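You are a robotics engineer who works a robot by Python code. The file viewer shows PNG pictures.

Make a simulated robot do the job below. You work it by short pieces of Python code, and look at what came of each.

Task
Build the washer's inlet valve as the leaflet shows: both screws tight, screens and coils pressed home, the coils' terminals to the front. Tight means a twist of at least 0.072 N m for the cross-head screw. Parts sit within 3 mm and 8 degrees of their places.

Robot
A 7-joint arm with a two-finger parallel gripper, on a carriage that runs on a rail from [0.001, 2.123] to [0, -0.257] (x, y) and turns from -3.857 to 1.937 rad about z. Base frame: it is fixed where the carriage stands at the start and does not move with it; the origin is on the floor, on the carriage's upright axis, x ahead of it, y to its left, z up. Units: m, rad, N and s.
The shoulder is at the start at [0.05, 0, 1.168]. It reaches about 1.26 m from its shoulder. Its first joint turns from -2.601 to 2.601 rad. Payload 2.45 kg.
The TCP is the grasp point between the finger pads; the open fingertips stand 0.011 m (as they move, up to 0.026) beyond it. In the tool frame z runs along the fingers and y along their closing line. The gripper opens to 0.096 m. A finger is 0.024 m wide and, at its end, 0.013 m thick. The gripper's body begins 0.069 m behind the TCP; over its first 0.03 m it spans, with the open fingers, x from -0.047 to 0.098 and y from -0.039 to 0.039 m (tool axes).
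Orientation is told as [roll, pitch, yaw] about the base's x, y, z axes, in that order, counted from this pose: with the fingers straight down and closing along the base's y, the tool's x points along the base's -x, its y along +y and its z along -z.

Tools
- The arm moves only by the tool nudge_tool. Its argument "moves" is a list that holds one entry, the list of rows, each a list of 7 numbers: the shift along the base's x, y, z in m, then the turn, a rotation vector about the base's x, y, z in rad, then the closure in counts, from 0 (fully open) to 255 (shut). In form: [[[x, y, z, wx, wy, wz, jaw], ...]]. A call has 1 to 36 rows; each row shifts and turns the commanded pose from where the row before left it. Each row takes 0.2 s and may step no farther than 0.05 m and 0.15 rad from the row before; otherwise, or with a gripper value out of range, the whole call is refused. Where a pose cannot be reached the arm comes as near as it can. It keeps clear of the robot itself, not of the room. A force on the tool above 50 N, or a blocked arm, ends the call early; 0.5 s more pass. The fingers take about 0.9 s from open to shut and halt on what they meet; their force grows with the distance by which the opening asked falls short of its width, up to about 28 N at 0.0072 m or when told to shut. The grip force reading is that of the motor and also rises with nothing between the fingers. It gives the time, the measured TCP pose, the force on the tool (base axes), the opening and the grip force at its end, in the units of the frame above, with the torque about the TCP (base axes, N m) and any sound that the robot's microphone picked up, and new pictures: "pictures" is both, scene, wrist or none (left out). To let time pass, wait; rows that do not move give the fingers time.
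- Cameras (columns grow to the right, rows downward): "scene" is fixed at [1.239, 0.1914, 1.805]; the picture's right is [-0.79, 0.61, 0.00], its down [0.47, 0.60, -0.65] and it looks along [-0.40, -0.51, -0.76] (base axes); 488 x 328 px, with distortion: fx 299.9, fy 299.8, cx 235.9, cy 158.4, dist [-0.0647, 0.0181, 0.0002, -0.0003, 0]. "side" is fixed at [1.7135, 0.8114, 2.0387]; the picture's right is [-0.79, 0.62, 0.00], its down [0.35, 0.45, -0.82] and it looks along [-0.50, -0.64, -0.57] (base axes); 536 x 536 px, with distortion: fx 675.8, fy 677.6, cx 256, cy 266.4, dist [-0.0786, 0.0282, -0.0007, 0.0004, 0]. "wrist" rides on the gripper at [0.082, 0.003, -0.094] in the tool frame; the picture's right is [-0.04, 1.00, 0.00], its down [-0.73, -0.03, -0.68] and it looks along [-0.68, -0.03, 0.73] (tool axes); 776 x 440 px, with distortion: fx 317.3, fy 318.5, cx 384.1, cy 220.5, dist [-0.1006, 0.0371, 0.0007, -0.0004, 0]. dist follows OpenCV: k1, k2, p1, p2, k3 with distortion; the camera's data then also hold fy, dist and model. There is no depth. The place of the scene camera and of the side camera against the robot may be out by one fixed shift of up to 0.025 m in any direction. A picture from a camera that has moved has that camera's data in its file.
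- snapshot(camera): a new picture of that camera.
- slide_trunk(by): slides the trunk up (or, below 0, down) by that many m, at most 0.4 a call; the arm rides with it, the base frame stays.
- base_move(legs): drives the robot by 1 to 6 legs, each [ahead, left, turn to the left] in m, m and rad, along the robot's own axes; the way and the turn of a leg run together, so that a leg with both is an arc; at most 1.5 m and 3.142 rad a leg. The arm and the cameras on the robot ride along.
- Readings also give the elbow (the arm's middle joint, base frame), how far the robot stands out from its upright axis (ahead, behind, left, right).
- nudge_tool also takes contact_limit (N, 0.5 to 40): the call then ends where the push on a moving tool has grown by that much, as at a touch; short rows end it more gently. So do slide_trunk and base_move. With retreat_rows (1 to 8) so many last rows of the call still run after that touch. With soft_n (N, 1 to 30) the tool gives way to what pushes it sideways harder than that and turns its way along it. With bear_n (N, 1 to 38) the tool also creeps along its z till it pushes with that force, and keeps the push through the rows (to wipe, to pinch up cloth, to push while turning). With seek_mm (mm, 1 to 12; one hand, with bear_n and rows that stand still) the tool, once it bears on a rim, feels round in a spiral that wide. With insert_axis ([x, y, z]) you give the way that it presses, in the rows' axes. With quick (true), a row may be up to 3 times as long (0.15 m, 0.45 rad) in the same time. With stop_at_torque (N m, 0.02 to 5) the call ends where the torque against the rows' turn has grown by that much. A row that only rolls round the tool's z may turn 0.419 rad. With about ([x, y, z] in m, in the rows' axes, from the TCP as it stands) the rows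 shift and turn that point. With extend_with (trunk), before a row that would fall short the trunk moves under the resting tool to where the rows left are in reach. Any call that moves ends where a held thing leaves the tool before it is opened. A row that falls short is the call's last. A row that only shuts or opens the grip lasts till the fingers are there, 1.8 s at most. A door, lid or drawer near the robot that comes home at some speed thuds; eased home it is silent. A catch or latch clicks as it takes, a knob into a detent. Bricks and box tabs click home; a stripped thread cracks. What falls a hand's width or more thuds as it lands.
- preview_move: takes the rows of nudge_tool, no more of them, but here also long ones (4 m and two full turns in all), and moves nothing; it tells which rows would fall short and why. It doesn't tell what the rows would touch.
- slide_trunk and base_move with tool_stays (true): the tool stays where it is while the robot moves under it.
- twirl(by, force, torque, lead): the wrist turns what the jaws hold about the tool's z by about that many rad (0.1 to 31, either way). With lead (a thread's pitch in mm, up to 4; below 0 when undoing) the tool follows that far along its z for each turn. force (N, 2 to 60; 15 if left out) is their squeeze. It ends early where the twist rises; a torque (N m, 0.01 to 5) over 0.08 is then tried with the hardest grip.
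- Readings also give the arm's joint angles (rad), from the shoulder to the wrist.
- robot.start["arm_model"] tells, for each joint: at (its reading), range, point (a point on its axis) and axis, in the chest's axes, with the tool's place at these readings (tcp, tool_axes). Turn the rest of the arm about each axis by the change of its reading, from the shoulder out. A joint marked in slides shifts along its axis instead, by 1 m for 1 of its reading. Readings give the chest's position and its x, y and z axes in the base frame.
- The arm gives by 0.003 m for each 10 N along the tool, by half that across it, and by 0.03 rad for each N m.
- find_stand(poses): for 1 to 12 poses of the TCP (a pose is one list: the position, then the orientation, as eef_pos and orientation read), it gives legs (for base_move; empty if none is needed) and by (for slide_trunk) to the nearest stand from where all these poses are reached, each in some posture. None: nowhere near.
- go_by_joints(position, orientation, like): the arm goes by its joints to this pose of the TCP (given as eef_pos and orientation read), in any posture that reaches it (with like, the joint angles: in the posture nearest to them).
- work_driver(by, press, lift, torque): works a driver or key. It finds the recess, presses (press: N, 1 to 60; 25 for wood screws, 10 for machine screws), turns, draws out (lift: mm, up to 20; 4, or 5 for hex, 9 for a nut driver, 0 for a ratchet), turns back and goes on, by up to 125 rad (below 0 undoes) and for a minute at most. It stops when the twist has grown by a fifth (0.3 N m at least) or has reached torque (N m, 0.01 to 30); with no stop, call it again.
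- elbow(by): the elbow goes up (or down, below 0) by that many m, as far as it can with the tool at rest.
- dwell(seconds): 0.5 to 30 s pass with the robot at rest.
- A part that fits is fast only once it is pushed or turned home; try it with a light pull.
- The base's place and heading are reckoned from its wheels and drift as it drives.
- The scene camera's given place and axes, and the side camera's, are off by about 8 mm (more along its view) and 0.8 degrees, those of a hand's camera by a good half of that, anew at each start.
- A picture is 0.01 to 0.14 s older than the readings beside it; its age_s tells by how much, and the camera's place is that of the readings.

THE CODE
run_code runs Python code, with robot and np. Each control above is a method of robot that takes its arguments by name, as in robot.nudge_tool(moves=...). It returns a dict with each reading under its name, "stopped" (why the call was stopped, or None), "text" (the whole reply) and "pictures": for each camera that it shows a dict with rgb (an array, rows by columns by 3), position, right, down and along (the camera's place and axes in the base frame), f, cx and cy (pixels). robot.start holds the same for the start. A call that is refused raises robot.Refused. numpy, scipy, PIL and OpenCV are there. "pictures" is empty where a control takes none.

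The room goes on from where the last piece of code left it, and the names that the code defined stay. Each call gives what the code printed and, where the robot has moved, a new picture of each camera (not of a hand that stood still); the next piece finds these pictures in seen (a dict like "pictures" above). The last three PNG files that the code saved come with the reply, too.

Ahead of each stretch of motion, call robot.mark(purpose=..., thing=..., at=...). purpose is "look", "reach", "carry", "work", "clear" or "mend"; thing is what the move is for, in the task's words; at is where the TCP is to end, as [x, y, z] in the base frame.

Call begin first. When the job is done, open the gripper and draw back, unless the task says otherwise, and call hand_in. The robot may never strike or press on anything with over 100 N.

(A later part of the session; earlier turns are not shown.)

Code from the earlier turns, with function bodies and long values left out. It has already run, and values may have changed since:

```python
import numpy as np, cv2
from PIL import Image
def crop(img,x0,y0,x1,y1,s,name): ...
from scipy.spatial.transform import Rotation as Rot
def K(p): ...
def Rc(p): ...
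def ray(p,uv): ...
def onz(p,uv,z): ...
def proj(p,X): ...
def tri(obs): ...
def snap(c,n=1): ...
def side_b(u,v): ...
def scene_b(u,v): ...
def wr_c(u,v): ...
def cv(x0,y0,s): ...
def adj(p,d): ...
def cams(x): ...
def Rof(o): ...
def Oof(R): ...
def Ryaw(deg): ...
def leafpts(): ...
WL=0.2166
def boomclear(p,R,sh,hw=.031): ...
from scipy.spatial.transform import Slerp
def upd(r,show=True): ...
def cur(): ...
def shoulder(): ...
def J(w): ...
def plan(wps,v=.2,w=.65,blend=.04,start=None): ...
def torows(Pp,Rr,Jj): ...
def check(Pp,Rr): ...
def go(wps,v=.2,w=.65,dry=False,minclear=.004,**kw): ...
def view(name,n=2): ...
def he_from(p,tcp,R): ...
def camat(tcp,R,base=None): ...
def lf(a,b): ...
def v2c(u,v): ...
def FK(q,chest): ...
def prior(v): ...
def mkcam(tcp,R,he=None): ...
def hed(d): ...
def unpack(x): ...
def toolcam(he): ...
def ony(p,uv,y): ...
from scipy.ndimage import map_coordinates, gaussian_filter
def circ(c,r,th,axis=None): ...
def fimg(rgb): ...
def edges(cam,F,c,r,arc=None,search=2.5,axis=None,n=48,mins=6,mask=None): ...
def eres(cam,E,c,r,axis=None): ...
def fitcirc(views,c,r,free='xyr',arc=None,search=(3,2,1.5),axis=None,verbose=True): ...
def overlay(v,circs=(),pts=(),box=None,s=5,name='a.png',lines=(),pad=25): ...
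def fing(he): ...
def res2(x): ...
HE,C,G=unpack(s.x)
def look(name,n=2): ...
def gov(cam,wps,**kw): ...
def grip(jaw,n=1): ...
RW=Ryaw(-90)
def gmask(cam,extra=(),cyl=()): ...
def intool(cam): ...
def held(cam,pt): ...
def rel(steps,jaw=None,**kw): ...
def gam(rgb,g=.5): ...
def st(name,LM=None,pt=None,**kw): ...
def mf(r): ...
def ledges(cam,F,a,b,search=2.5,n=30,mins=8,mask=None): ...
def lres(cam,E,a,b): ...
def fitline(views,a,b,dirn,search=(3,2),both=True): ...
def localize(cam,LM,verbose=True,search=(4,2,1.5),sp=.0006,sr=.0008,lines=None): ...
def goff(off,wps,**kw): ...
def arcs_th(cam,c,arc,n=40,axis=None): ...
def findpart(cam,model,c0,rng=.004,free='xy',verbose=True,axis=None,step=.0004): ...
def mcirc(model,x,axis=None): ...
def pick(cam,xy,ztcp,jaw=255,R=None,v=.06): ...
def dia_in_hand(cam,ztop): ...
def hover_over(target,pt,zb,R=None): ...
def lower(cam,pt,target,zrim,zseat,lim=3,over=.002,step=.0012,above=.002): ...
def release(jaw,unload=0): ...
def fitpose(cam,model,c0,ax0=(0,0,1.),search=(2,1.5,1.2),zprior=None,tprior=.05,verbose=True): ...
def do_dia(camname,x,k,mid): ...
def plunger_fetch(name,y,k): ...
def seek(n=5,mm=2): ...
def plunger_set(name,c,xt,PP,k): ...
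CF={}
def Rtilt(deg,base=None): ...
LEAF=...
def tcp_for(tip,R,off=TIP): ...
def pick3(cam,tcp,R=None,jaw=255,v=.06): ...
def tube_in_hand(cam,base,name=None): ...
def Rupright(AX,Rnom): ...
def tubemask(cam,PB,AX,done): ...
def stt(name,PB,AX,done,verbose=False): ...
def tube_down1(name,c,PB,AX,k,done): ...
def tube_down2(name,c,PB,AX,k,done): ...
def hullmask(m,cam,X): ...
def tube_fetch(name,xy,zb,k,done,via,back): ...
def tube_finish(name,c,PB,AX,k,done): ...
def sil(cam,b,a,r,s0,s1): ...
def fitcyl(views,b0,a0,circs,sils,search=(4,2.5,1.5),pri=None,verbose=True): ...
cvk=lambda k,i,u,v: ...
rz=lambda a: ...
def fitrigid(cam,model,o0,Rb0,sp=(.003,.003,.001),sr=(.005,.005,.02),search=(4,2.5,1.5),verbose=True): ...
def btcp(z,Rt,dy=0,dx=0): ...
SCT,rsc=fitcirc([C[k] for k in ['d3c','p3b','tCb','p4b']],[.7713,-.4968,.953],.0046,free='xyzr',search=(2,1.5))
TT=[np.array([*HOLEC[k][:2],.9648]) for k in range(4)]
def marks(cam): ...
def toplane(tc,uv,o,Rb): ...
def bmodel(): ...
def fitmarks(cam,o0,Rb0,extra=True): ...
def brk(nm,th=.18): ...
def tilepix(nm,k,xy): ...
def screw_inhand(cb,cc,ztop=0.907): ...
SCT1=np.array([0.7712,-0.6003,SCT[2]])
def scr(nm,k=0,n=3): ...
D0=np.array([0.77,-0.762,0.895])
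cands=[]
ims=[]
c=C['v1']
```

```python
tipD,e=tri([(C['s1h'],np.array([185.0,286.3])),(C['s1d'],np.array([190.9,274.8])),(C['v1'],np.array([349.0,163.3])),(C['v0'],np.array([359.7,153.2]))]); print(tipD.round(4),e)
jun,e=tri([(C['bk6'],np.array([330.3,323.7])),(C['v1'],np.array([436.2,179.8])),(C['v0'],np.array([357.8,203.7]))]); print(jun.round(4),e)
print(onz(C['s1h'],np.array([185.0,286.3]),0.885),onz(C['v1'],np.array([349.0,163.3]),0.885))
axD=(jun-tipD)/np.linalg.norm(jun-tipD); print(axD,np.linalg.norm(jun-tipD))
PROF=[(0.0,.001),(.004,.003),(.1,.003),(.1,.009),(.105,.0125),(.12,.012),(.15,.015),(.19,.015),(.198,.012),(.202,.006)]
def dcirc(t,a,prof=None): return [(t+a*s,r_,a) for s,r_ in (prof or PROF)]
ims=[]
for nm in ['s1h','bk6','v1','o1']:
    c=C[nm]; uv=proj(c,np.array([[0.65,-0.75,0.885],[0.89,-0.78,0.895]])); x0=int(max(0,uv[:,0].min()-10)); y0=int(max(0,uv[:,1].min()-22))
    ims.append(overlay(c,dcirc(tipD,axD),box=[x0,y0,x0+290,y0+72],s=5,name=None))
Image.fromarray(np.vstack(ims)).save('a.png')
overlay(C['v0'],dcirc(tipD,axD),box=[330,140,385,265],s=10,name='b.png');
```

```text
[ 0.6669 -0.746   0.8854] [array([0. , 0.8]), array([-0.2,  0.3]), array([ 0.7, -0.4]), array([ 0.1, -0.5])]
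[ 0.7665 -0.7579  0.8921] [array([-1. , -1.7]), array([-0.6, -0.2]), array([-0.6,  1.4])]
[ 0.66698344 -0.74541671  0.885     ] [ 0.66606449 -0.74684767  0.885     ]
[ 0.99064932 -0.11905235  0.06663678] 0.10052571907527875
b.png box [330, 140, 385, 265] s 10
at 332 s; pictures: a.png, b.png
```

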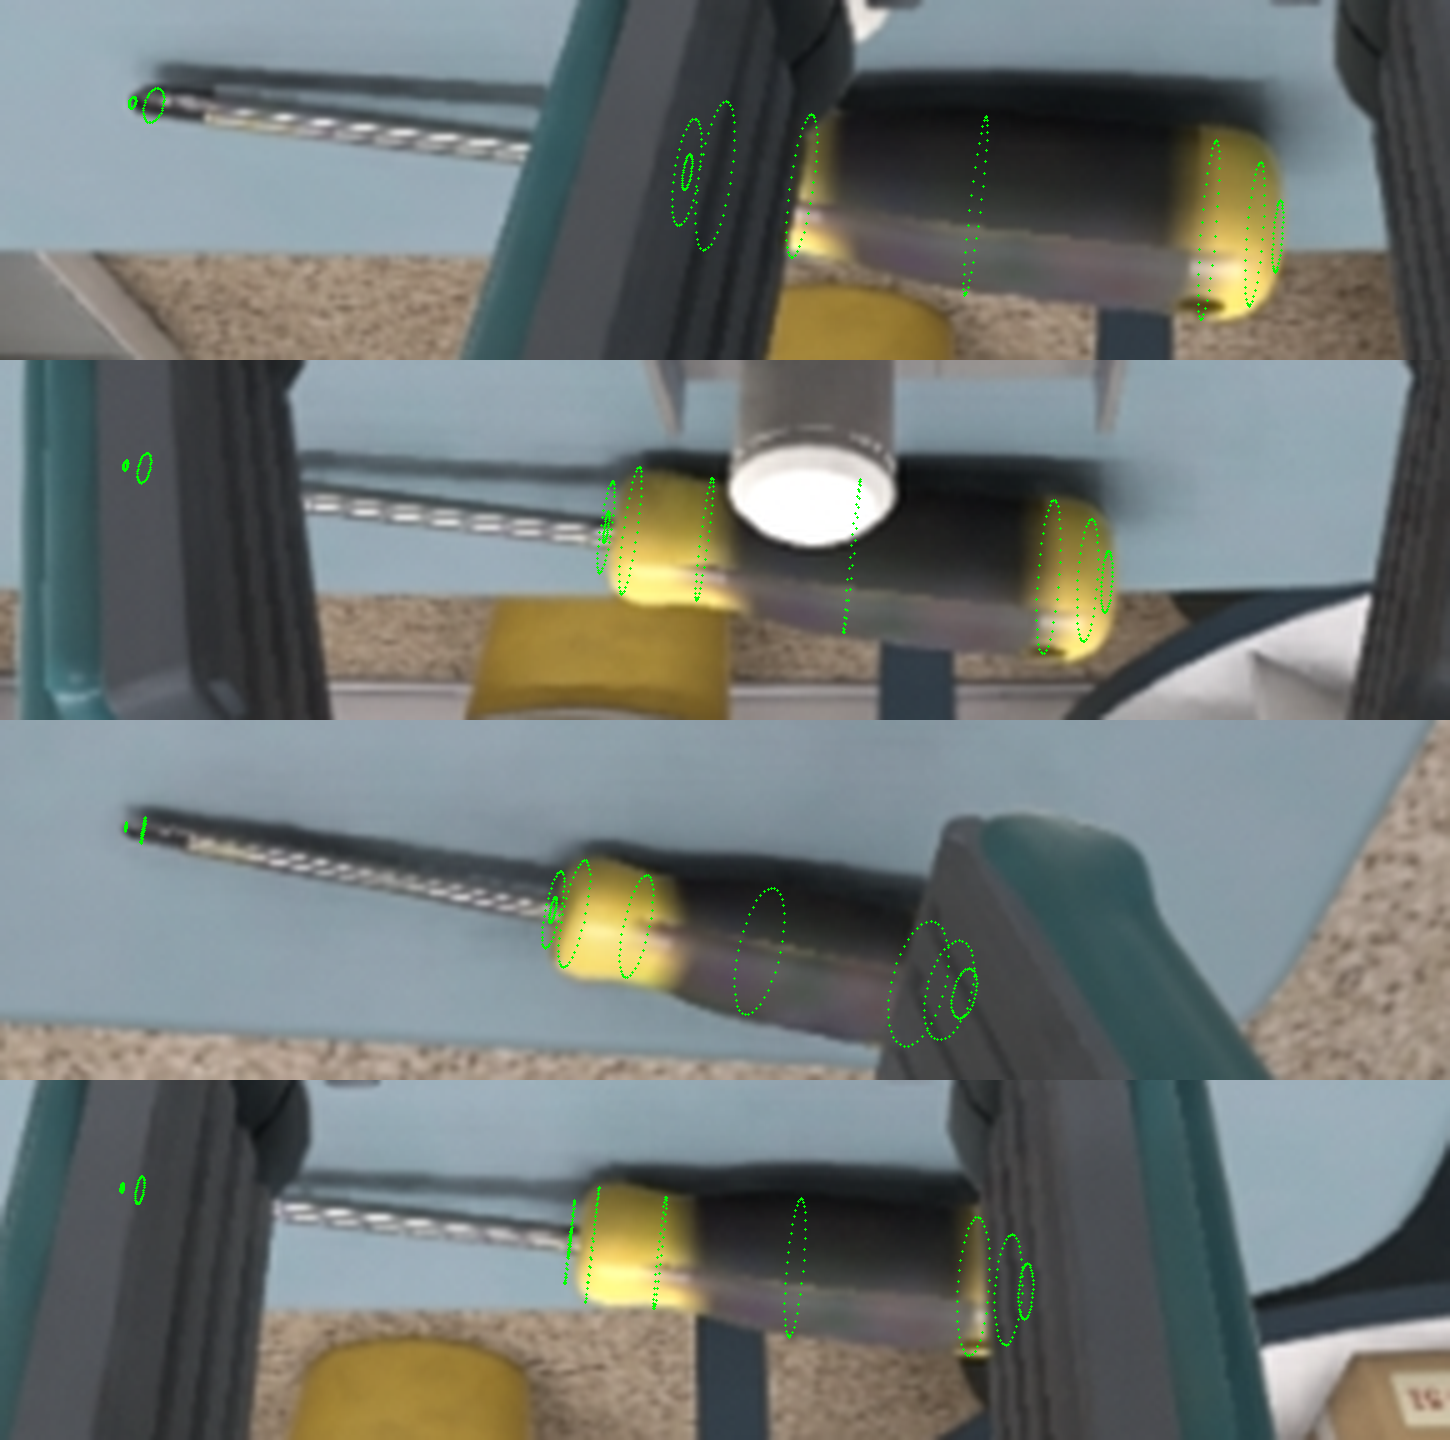

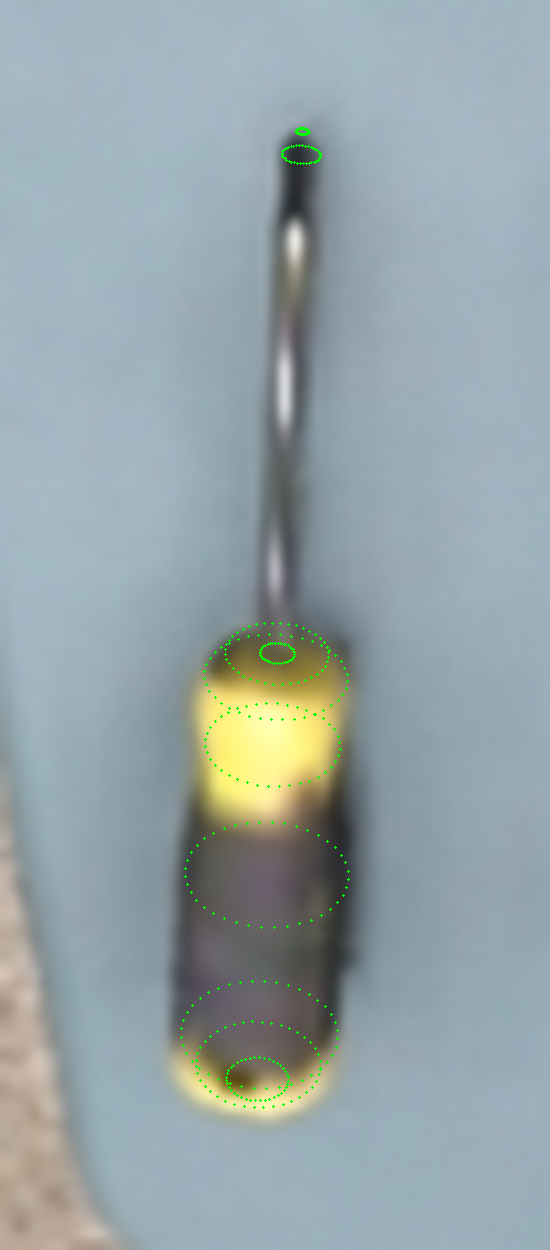

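```python
def fixedcam(nm,n=4):
    c=dict(CF[nm]); c['rgb']=np.mean([robot.snapshot(camera=nm)['pictures'][nm]['rgb'].astype(float) for i in range(n)],0).astype(np.uint8); return c
cs=fixedcam('side'); cn=fixedcam('scene')
p,R=cur(); sh=shoulder(); w=p-WL*R[:,2]; d=(w-sh); Lb=np.linalg.norm(d); d/=Lb
lat=np.cross([0,0,1],d); lat/=np.linalg.norm(lat); up=np.cross(d,lat); print(sh,w,Lb)
def boxlines(t0,t1,a,b): return [(sh+d*t0+lat*i*a+up*j*b,sh+d*t1+lat*i*a+up*j*b) for i in(-1,1) for j in(-1,1)]
ln=boxlines(.4,.6,.031,.031)+boxlines(.68,.85,.025,.025)
LF=np.array(LEAF) if not isinstance(LEAF,dict) else np.array(list(LEAF.values()))
overlay(cs,lines=ln,pts=LF,box=[180,120,536,290],s=4,name='a.png');
overlay(cn,lines=ln,pts=LF,box=[180,30,488,160],s=5,name='b.png');
print(robot.start['arm_model'])
```

```text
[0.0499   0.068605 1.2042  ] [ 0.84516771 -0.49648158  1.17779946] 0.9759459877223022
a.png box [180, 120, 536, 290] s 4
b.png box [180, 30, 488, 160] s 5
{'at': [1.05941, 1.83993, 0.21188, 0.24923, -0.00017, -1.83993, -1.05941], 'range': [[-2.56563, 2.56563], [0.66323, 2.40855], [0.0, 0.29671], [0.0, 0.29671], [-2.86234, 2.86234], [-2.00713, 2.00713], [-3.00197, 3.00197]], 'point': [[0.05, 0.0, -0.13], [0.05, 0.0, 0.0], [0.3104, -0.464, 0.1467], [0.4374, -0.6903, 0.2183], [0.4374, -0.6903, 0.2183], [0.4846, -0.7744, 0.2449], [0.4846, -0.7744, 0.1799]], 'axis': [[0.0, 0.0, -1.0], [-0.872, -0.4894, 0.0], [0.4718, -0.8407, 0.2658], [0.4718, -0.8407, 0.2658], [0.4718, -0.8407, 0.2658], [-0.872, -0.4894, 0.0001], [-0.0001, 0.0, -1.0]], 'slides': [False, False, True, True, False, False, False], 'tcp': [0.4846, -0.7744, 0.0283], 'tool_axes': [[-1.0, 0.0, 0.0001], [0.0, 1.0, 0.0], [-0.0001, 0.0, -1.0]]}
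at 332 s; pictures: a.png, b.png
```

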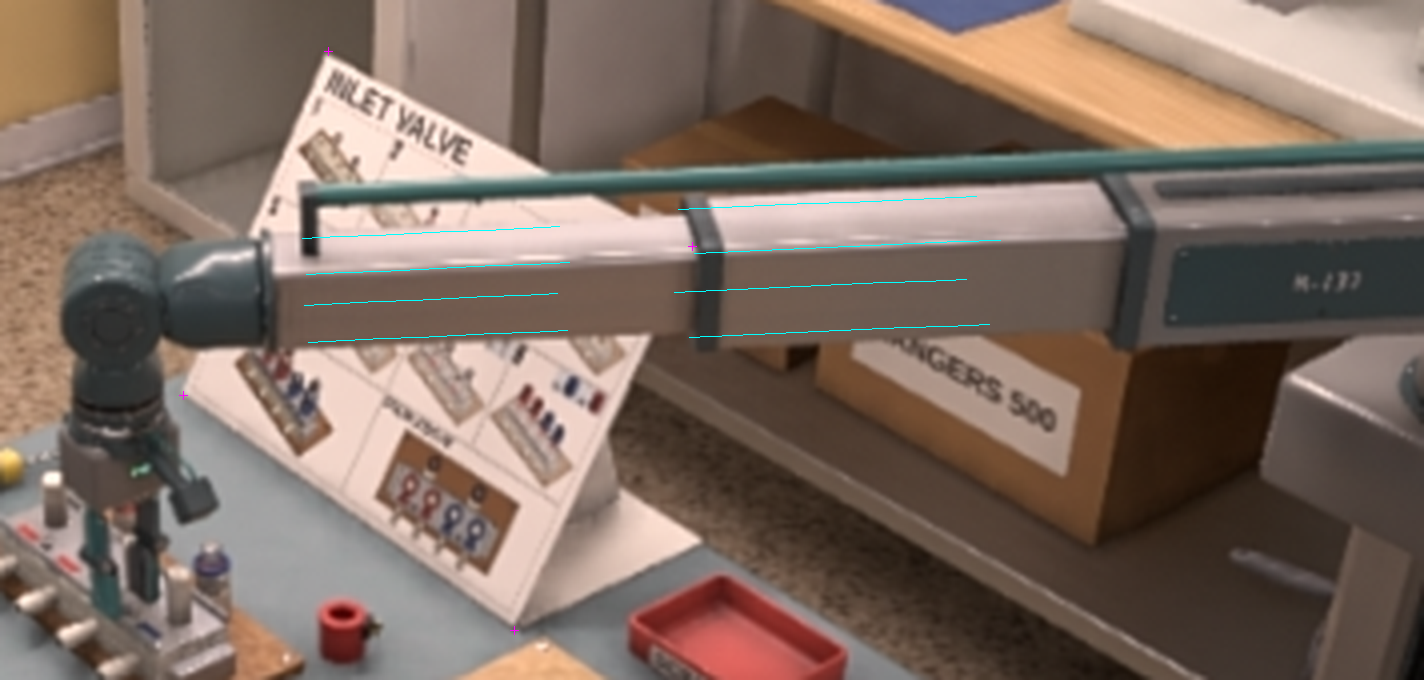

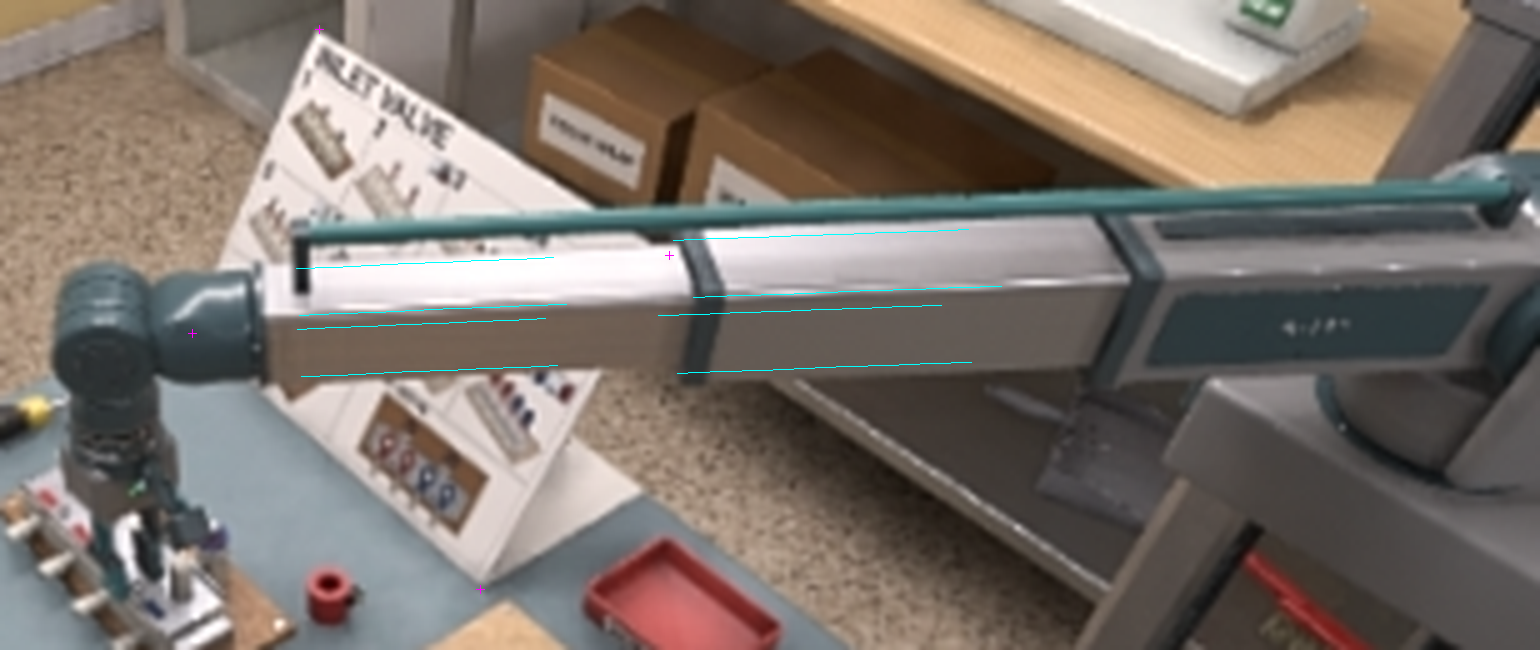

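```python
print(LEAF)
# check leaflet +y edge in stored wrist views
out=[]
for nm,c in C.items():
    P_=np.array([LF[1],(LF[1]+LF[3])/2]); q=(P_-c['position'])@Rc(c)
    if q[:,2].min()>.05 and (np.hypot(q[:,0],q[:,1])/q[:,2]).max()<1.5:
        uv=proj(c,P_)
        if 5<uv[0,0]<770 and 5<uv[0,1]<435: out.append((nm,uv[0].round().tolist(),np.linalg.norm(q[0]).round(2)))
print(out)
```

```text
{'TL': array([ 0.443, -0.777,  1.147]), 'TR': array([ 0.449 , -0.3565,  1.147 ]), 'BL': array([ 0.594, -0.778,  0.881]), 'BR': array([ 0.6   , -0.3585,  0.881 ])}
[('v2', [122.0, 362.0], np.float64(0.31))]
at 332 s; pictures: none, as the robot has not moved
```

```python
ln=[(LEAF['TR'],LEAF['BR']),(LEAF['TL'],LEAF['TR'])]
overlay(C['v2'],lines=ln,box=[0,0,776,440],s=2,name='a.png');
def leafpts():
    a=np.linspace(0,1,140)[:,None]
    return np.vstack([LEAF['TL']*(1-a)+LEAF['TR']*a,LEAF['TR']*(1-a)+LEAF['BR']*a])
LP=leafpts()
def boomclear(p,R,sh,hw=None):
    w=p-WL*R[:,2]; d=w-sh; Lb=np.linalg.norm(d); d/=Lb
    lat=np.cross([0,0,1],d); lat/=np.linalg.norm(lat); up=np.cross(d,lat)
    q=LP-sh; t=q@d; best=9; sl=(Lb-.4605)/2
    for t0,t1,h in[(0,.37,.046),(.3,.372+sl,.038),(.352+sl,.374+sl,.042),(.3,Lb,.033)]:
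        a=np.abs(q@lat)-h; b=np.abs(q@up)-h; c=np.maximum(t-t1,t0-t)
        m=np.maximum(np.maximum(a,b),c)
        dist=np.where(m<0,m,np.sqrt(np.maximum(a,0)**2+np.maximum(b,0)**2+np.maximum(c,0)**2)); best=min(best,dist.min())
    return round(float(best),4),round(float(Lb),4)
def Rdrv(roll,pitch,flip=False):
    """hand over the lying driver: roll = wrist toward +y about the driver's axis, pitch = wrist toward the handle's rear"""
    a=axD; n=np.cross([0,0,1.],a); n/=np.linalg.norm(n); u=np.cross(a,n)
    R=np.c_[-a,n,-u]
    R=Rot.from_rotvec(-a*np.radians(roll)).as_matrix()@R
    R=Rot.from_rotvec(R[:,1]*np.radians(pitch)).as_matrix()@R
    return R@np.diag([-1,-1,1]) if flip else R
for s_ in(.15,.17):
  g=tipD+axD*s_
  for roll in(28,30,32,34,36):
    best=None
    for pitch in np.arange(-20,21,2):
        R=Rdrv(roll,pitch); p=g-R[:,2]*.0235
        for ys in np.arange(-.05,.12,.002):
            c_,L_=boomclear(p,R,np.array([.05,ys,1.2042]))
            if L_<=1.051 and (best is None or c_>best[0]): best=(c_,L_,pitch,round(ys,3),(p-WL*R[:,2]).round(3))
    print(s_,roll,best)
```

```text
a.png box [0, 0, 776, 440] s 2
0.15 28 (-0.012, 1.0499, np.int64(-2), np.float64(0.072), array([ 0.807, -0.649,  1.106]))
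0.15 30 (-0.009, 1.0503, np.int64(-2), np.float64(0.078), array([ 0.808, -0.642,  1.102]))
0.15 32 (-0.0061, 1.0506, np.int64(0), np.float64(0.074), array([ 0.817, -0.636,  1.099]))
0.15 34 (-0.0036, 1.0499, np.int64(0), np.float64(0.078), array([ 0.818, -0.629,  1.094]))
0.15 36 (-0.0006, 1.0507, np.int64(0), np.float64(0.084), array([ 0.82 , -0.622,  1.089]))
0.17 28 (-0.0118, 1.051, np.int64(-2), np.float64(0.05), array([ 0.826, -0.652,  1.108]))
0.17 30 (-0.0092, 1.0501, np.int64(-2), np.float64(0.054), array([ 0.828, -0.644,  1.104]))
0.17 32 (-0.006, 1.0506, np.int64(-2), np.float64(0.06), array([ 0.829, -0.637,  1.099]))
0.17 34 (-0.0035, 1.05, np.int64(-2), np.float64(0.064), array([ 0.83 , -0.63 ,  1.095]))
0.17 36 (-0.0009, 1.0509, np.int64(-4), np.float64(0.08), array([ 0.823, -0.623,  1.089]))
at 332 s; pictures: a.png
```

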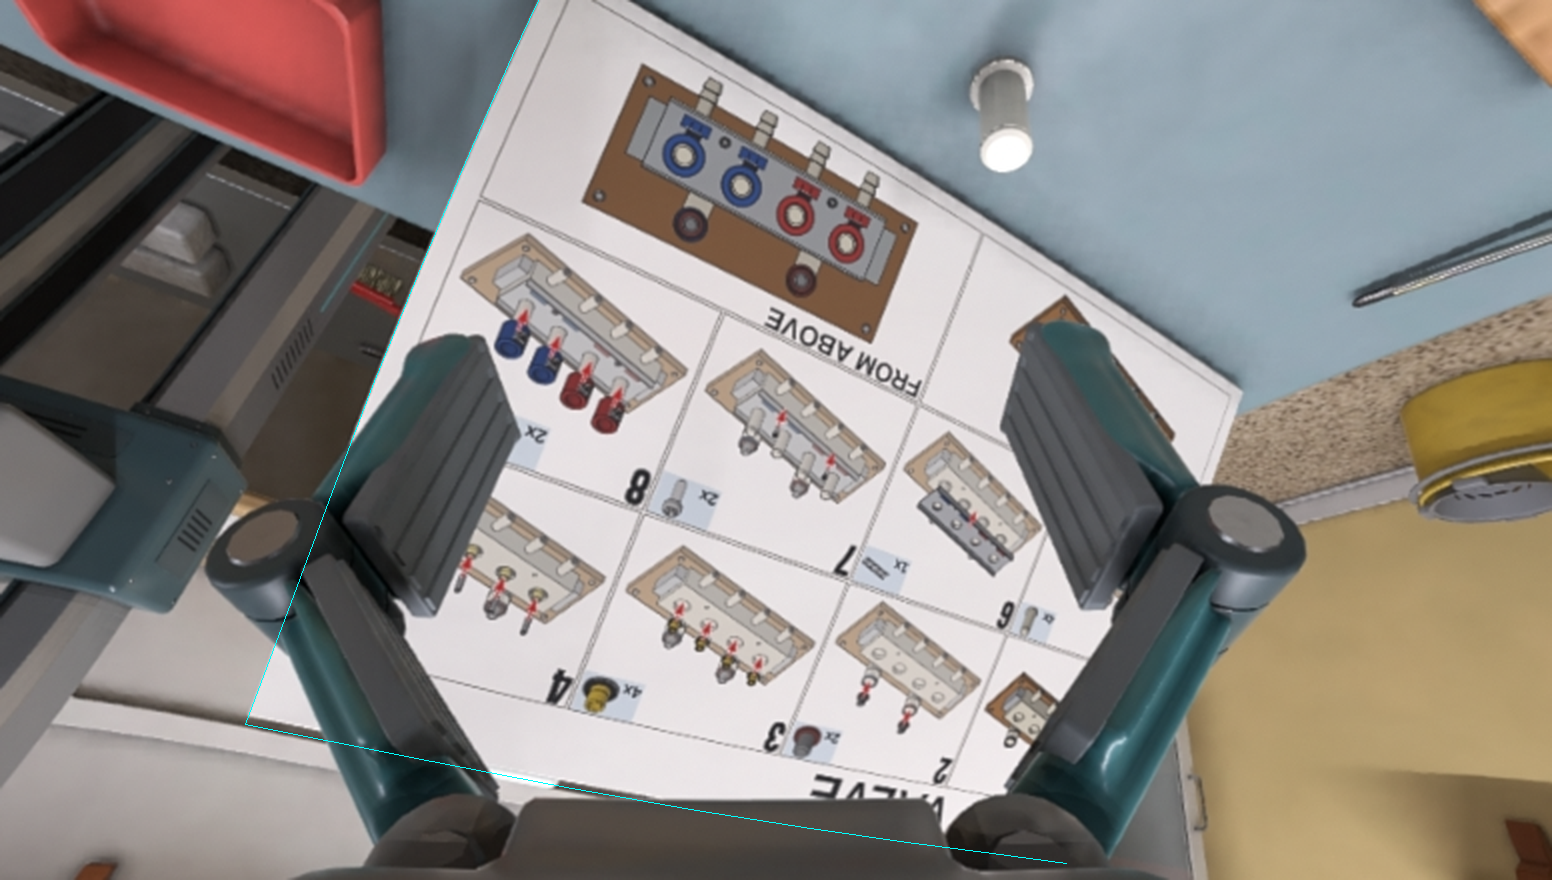

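```python
sh=shoulder()
cl=sorted([(boomclear(c['tcp'],c['R'],sh),nm) for nm,c in C.items() if nm not in('v0','v1','v2','v3','v4','v5')])
print(cl[:12])
for s_ in(.165,):
  g=tipD+axD*s_
  for roll in(36,37,38,39,40,41,42):
    dd=(15.5-28.5*np.sin(np.radians(roll)))/np.cos(np.radians(roll))/1000
    row=[]
    for pitch in (-4,-2,0,2,4):
        R=Rdrv(roll,pitch); p=g-R[:,2]*(.025-dd); row.append(boomclear(p,R,sh))
    print(s_,roll,round(dd*1000,1),row)
# refine boom width from silhouettes
def silh(cam,t,side):
    P0=sh+d*t; uv=proj(cam,P0[None])[0]; tg=proj(cam,(P0+d*.01)[None])[0]-uv; tg/=np.linalg.norm(tg); nr=np.array([tg[1],-tg[0]])*side
    ss=np.arange(8,26,.1); im=cam['rgb'].astype(float)
    pr=np.stack([map_coordinates(im[...,k],[(uv[1]+nr[1]*ss),(uv[0]+nr[0]*ss)],order=3) for k in range(3)],-1)
    return ss,pr
```

```text
[((0.0074, 0.9839), 'h1q'), ((0.0074, 0.9854), 'h1k'), ((0.0075, 0.9834), 'h1l'), ((0.0075, 0.9843), 'h1c'), ((0.0075, 0.9852), 'h1b'), ((0.0076, 0.9849), 'h1m'), ((0.0076, 0.9854), 'h1n'), ((0.0077, 0.984), 'h1d'), ((0.0079, 0.9855), 'h1e'), ((0.0081, 0.9854), 'h1j'), ((0.0081, 0.9855), 'h1o'), ((0.0083, 0.9855), 'h1f')]
0.165 36 -1.5 [(-0.004, 1.0378), (-0.0018, 1.0444), (0.0009, 1.0512), (0.0034, 1.0582), (0.006, 1.0653)]
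0.165 37 -2.1 [(-0.0029, 1.036), (-0.0007, 1.0426), (0.002, 1.0495), (0.0046, 1.0564), (0.0072, 1.0636)]
0.165 38 -2.6 [(-0.0019, 1.0342), (0.0005, 1.0409), (0.0031, 1.0477), (0.0058, 1.0548), (0.0084, 1.0619)]
0.165 39 -3.1 [(-0.0014, 1.0325), (0.0016, 1.0392), (0.0043, 1.0461), (0.007, 1.0531), (0.0096, 1.0603)]
0.165 40 -3.7 [(-0.0003, 1.0308), (0.0026, 1.0375), (0.0054, 1.0444), (0.0082, 1.0515), (0.0108, 1.0587)]
0.165 41 -4.2 [(0.0008, 1.0292), (0.0036, 1.0359), (0.0066, 1.0428), (0.0093, 1.0499), (0.012, 1.0572)]
0.165 42 -4.8 [(0.0017, 1.0276), (0.0047, 1.0343), (0.0077, 1.0413), (0.0105, 1.0484), (0.0131, 1.0557)]
at 332 s; pictures: none, as the robot has not moved
```

```python
def cylpts(c,r,z0,z1,n=16): return np.array([[c[0]+r*np.cos(a),c[1]+r*np.sin(a),z] for a in np.linspace(0,2*np.pi,n,endpoint=False) for z in np.linspace(z0,z1,4)])
def boxpts(x0,x1,y0,y1,z0,z1,st=.006): return np.array([[x,y,z] for x in np.linspace(x0,x1,max(2,int((x1-x0)/st)+1)) for y in np.linspace(y0,y1,max(2,int((y1-y0)/st)+1)) for z in (z0,z1)])
VAL=np.vstack([cylpts(TT[k],.009,.925,.965) for k in range(4)]+[cylpts(s,.0145,.89,.939) for s in(SCT,SCT1)]+[cylpts(s,.007,.939,.953) for s in(SCT,SCT1)]+[boxpts(.795,.857,-.654,-.443,.89,.934),boxpts(.80,.85,-.672,-.425,.89,.915),boxpts(.742,.868,-.685,-.41,.881,.89)])
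def handboxes(w): return [((-.012,.012),(-w-.014,w+.014),(-.02,.0255)),((-.021,.021),(-w-.026,w+.026),(-.07,-.003)),((-.047,.098),(-.039,.039),(-.125,-.069)),((-.047,.047),(-.047,.047),(-.25,-.1))]
def handclear(p,R,w,pts):
    q=(pts-p)@R; best=9
    for b in handboxes(w):
        e=np.stack([np.maximum(b[k][0]-q[:,k],q[:,k]-b[k][1]) for k in range(3)],1); m=e.max(1)
        best=min(best,np.where(m<0,m,np.linalg.norm(np.maximum(e,0),axis=1)).min())
    return best
def pathcheck(wps,v=.2,w=.65,pts=None,start=None):
    Pp,Rr,Jj=plan(wps,v,w,start=start); hc=[handclear(p,R,.048*(1-j/255),VAL if pts is None else pts) for p,R,j in zip(Pp,Rr,Jj)]
    print(len(Pp)-1,'rows boom',check(Pp,Rr),'hand',(np.array(hc)*1000).round().astype(int)); return Pp,Rr,Jj
RG=Rdrv(39,1.5); SG=.168; g=tipD+axD*SG; print(g,Oof(RG))
pre=g-RG[:,2]*(.025+.035)
Rm=Slerp([0,1],Rot.from_matrix([RW,RG]))([.35,.8]).as_matrix()
p,_=cur()
wps=[((p[0],p[1],1.015),RW,None,.12),((0.84,-0.58,1.05),Rm[0],J(.04)),((0.835,-0.675,1.01),Rm[1],J(.042)),(g-RG[:,2]*.085,RG,None,.12),(pre,RG,None,.07)]
Pp,Rr,Jj=pathcheck(wps+[(g-RG[:,2]*.028,RG,J(.036),.05)])
print(robot.preview_move(moves=[torows(Pp,Rr,Jj)[:36]])['text'])
```

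```text
[ 0.833354   -0.76596347  0.8965987 ] [-0.67974688 -0.04633243 -0.13609463]
21 rows boom (0.0073, 1.0538, 0.9758) hand [-1  5  5 22 33 41 51 55 51 45 34 23 20 15 13 11 11 12 13 10  8  8]
every row is in reach
at 332 s; pictures: scene, wrist, side
```

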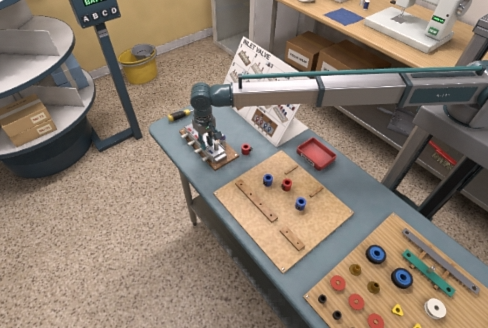

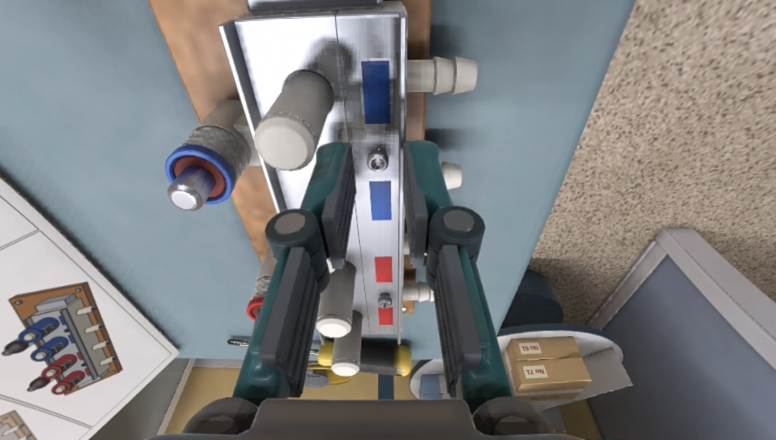

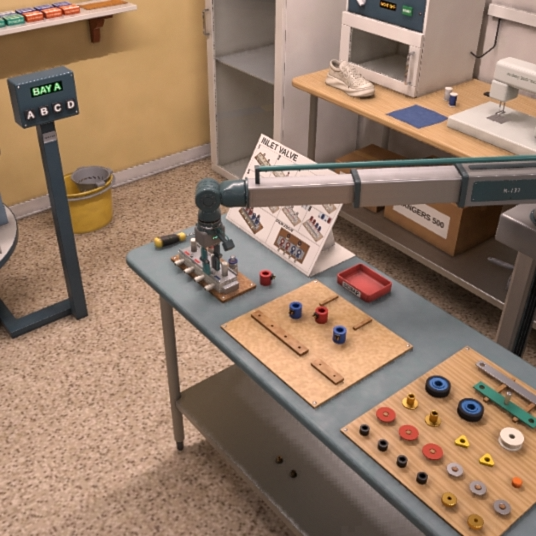

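```python
RG=Rdrv(39,0.6); pre=g-RG[:,2]*(.025+.03)
Rm=Slerp([0,1],Rot.from_matrix([RW,RG]))([.35,.8]).as_matrix()
p,_=cur()
wps=[((p[0],p[1],1.015),RW,None,.12),((0.84,-0.58,1.05),Rm[0],J(.04)),((0.835,-0.675,1.013),Rm[1],J(.042)),(g-RG[:,2]*.095,RG,None,.12),(pre,RG,None,.06)]
robot.mark(purpose='reach',thing='screwdriver',at=(g-RG[:,2]*.028).round(4).tolist())
r=go(wps)
c=look('k1',3)
Image.fromarray(cv2.resize(c['rgb'][0:300,230:530],None,fx=5,fy=5,interpolation=cv2.INTER_LANCZOS4)).save('a.png')
overlay(c,dcirc(tipD,axD),box=[290,0,470,240],s=6,name='b.png');
```

```text
t 336.5 p [0.8355, -0.7317, 0.9383] o [-0.674, -0.057, -0.127] F [1.2, -0.6, 0.4] T [0.03, 0.0, 0.02] open 0.0416 0.1 stop None chest [-0.0, 0.0685, 1.2042]
  >> ["joints allow a turn about the tool's z of: [3.316, -2.618]"]
b.png box [290, 0, 470, 240] s 6
at 336 s; pictures: scene, wrist, side, a.png, b.png
```

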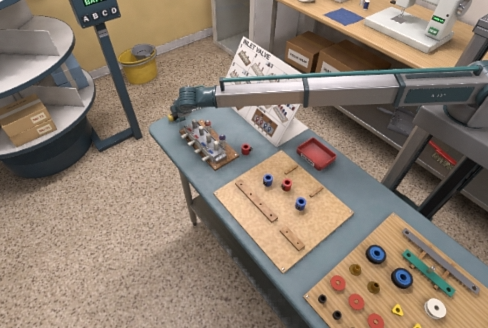

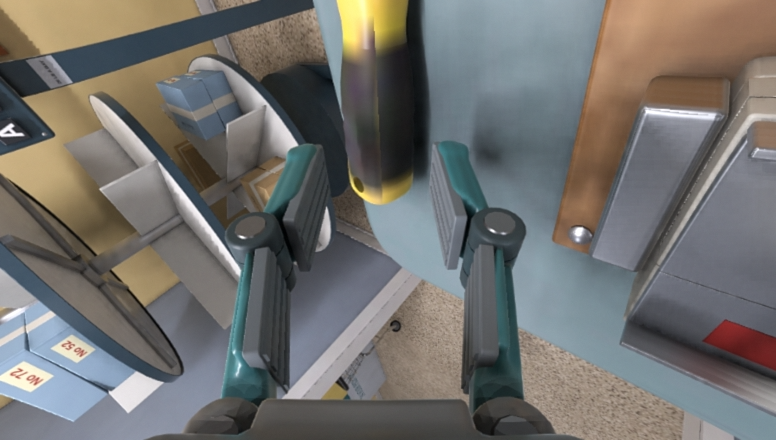

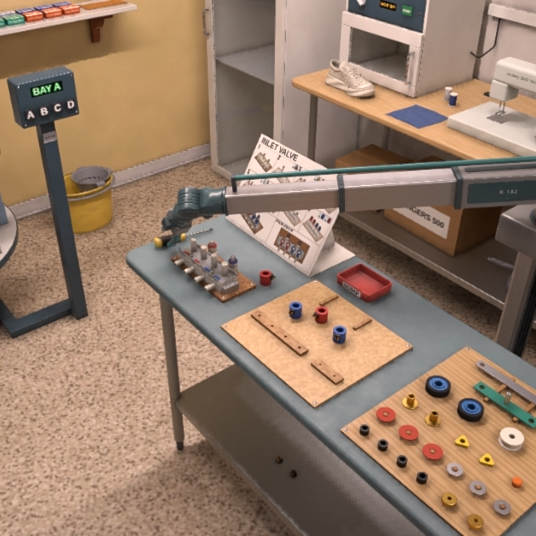

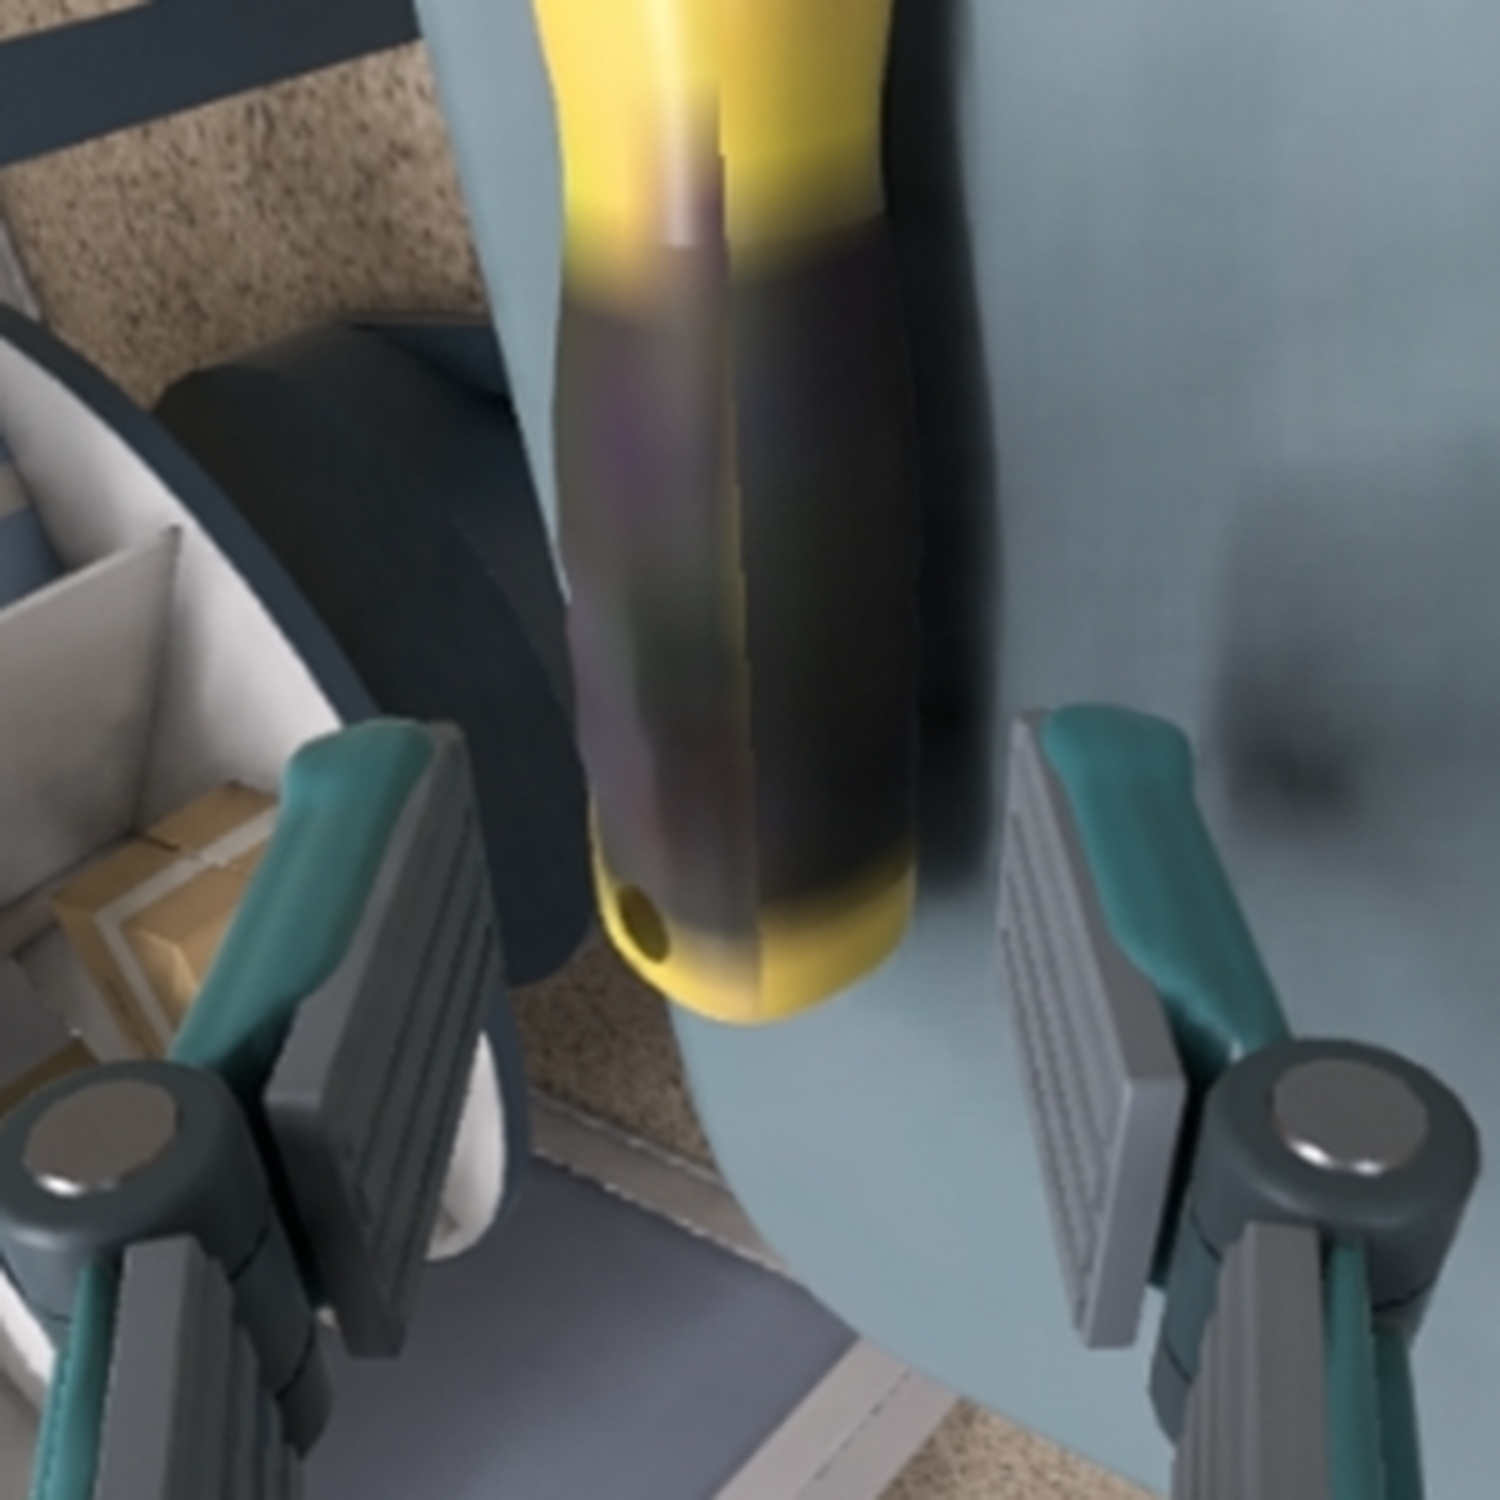

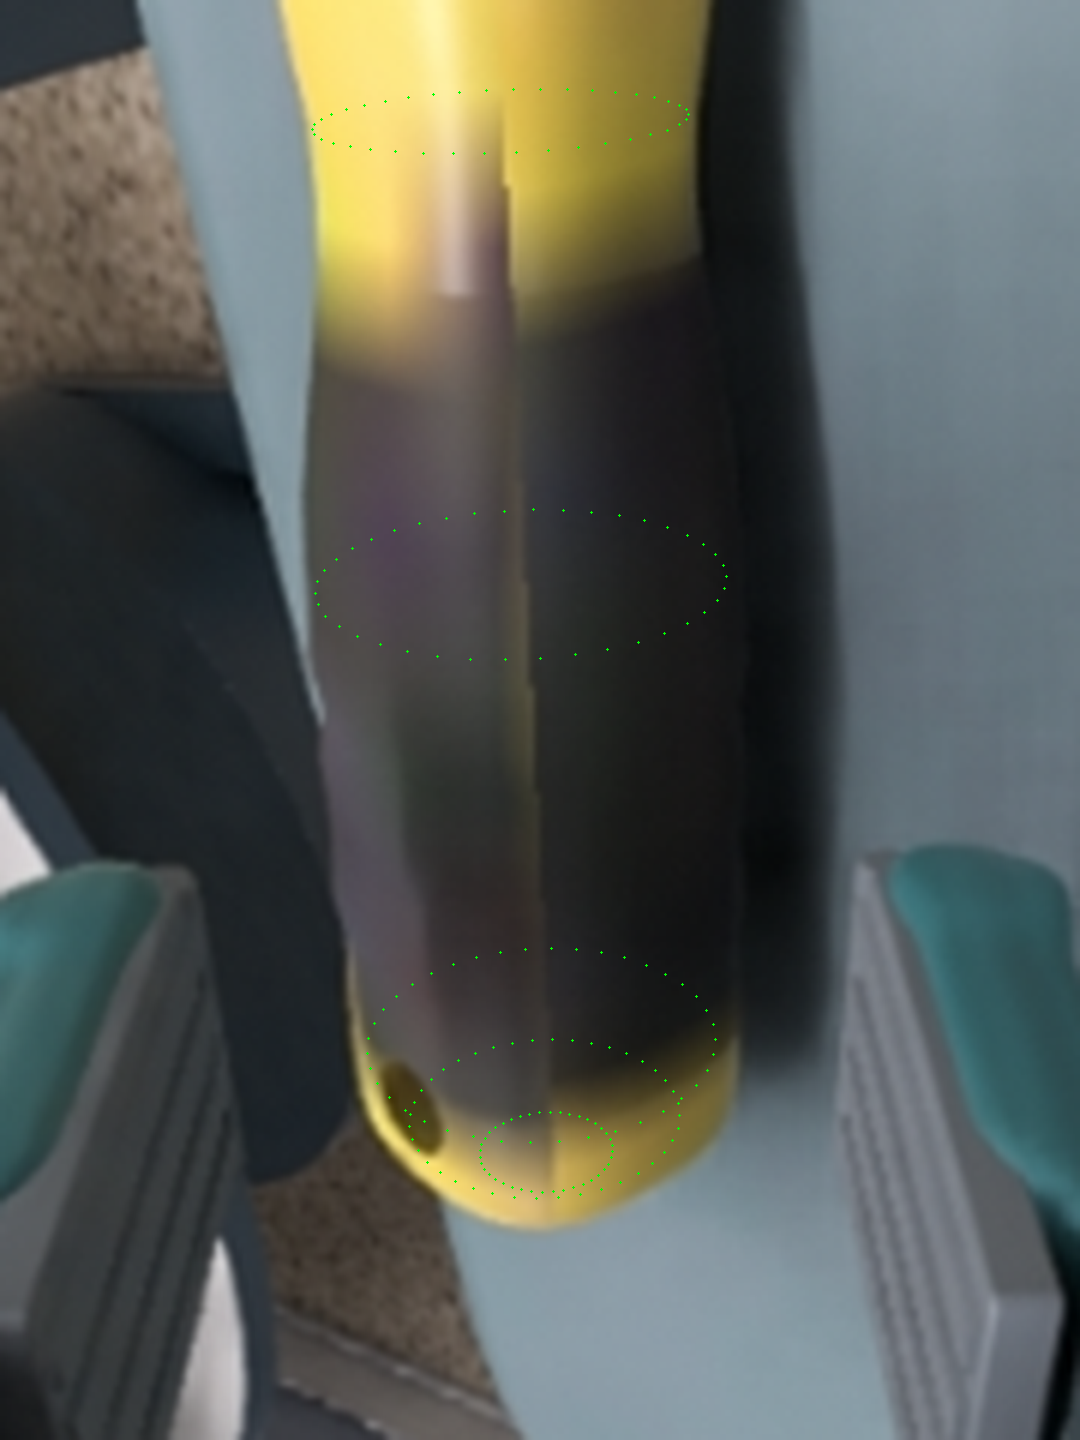

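```python
c=look('k1',6)
def supp(cam,s_,side,search=9):
    """distance of the silhouette from the nominal axis at station s_, and the normal's angle"""
    P0=tipD+axD*s_; v=P0-cam['position']; nrm=np.cross(axD,v); nrm/=np.linalg.norm(nrm); nrm*=side
    rr=np.arange(.009,.021,.0001); uv=proj(cam,P0+rr[:,None]*nrm); im=(cam['rgb'].astype(float)/255)**.5*255
    pr=np.stack([map_coordinates(im[...,k],[uv[:,1],uv[:,0]],order=3) for k in range(3)],-1)
    k=max(2,int(.5/np.linalg.norm(uv[1]-uv[0]))); g_=np.linalg.norm(pr[2*k:]-pr[:-2*k],axis=1); j=np.argmax(g_*(rr[k:-k]>.0105))
    n=np.cross([0,0,1.],axD); n/=np.linalg.norm(n); u=np.cross(axD,n)
    return round(rr[k:-k][j]*1000,1),int(np.degrees(np.arctan2(nrm@u,nrm@n)))
for s_ in (.122,.13,.14,.15,.16,.17,.18,.188,.192,.196):
    print(s_,[(nm,supp(C[nm],s_,1),supp(C[nm],s_,-1)) for nm in ['k1','s1h']].__repr__().replace('np.float64',''))
for nm in ['v0','bk6','bk10','o1','v1','h1q','tAc']:
    print(nm,[(supp(C[nm],s_,1),supp(C[nm],s_,-1)) for s_ in (.11,.17,.19)].__repr__().replace('np.float64',''))
c2=dict(c); c2['rgb']=(255*(c['rgb']/255)**.55).astype(np.uint8)
overlay(c2,[(tipD+axD*s_,r_,axD) for s_,r_ in[(.1865,.0165),(.196,.0155)]],box=[335,140,425,215],s=16,name='a.png');
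```

```text
0.122 [('k1', ((12.6), -40), ((12.2), 139)), ('s1h', ((11.7), -57), ((11.0), 122))]
0.13 [('k1', ((19.8), -40), ((19.9), 139)), ('s1h', ((20.6), -57), ((16.3), 122))]
0.14 [('k1', ((20.8), -40), ((18.7), 139)), ('s1h', ((20.6), -57), ((13.4), 122))]
0.15 [('k1', ((20.2), -40), ((17.4), 139)), ('s1h', ((20.4), -57), ((14.1), 122))]
0.16 [('k1', ((16.5), -40), ((16.0), 139)), ('s1h', ((16.2), -57), ((16.4), 122))]
0.17 [('k1', ((16.7), -40), ((16.0), 139)), ('s1h', ((16.5), -57), ((17.0), 122))]
0.18 [('k1', ((17.0), -40), ((15.9), 139)), ('s1h', ((13.3), -57), ((14.5), 122))]
0.188 [('k1', ((17.3), -40), ((16.3), 139)), ('s1h', ((17.5), -57), ((13.7), 122))]
0.192 [('k1', ((17.2), -40), ((16.3), 139)), ('s1h', ((17.3), -57), ((11.7), 122))]
0.196 [('k1', ((17.1), -40), ((15.8), 139)), ('s1h', ((16.9), -57), ((13.9), 122))]
v0 [(((12.2), -2), ((13.3), 177)), (((16.6), -2), ((16.5), 177)), (((14.1), -2), ((17.1), 177))]
bk6 [(((16.5), -61), ((14.0), 118)), (((20.6), -61), ((16.3), 118)), (((16.0), -61), ((13.6), 118))]
bk10 [(((18.7), -60), ((11.8), 119)), (((20.5), -60), ((14.2), 119)), (((17.5), -60), ((11.9), 119))]
o1 [(((18.2), -56), ((12.5), 123)), (((16.5), -56), ((20.5), 123)), (((17.8), -56), ((15.2), 123))]
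v1 [(((18.3), -32), ((14.2), 147)), (((20.5), -32), ((16.3), 147)), (((19.1), -32), ((18.7), 147))]
h1q [(((18.8), -55), ((12.6), 124)), (((20.6), -55), ((13.5), 124)), (((17.8), -55), ((11.6), 124))]
tAc [(((14.4), -58), ((20.6), 121)), (((18.3), -58), ((14.3), 121)), (((19.9), -58), ((11.6), 121))]
a.png box [335, 140, 425, 215] s 16
at 336 s; pictures: a.png
```

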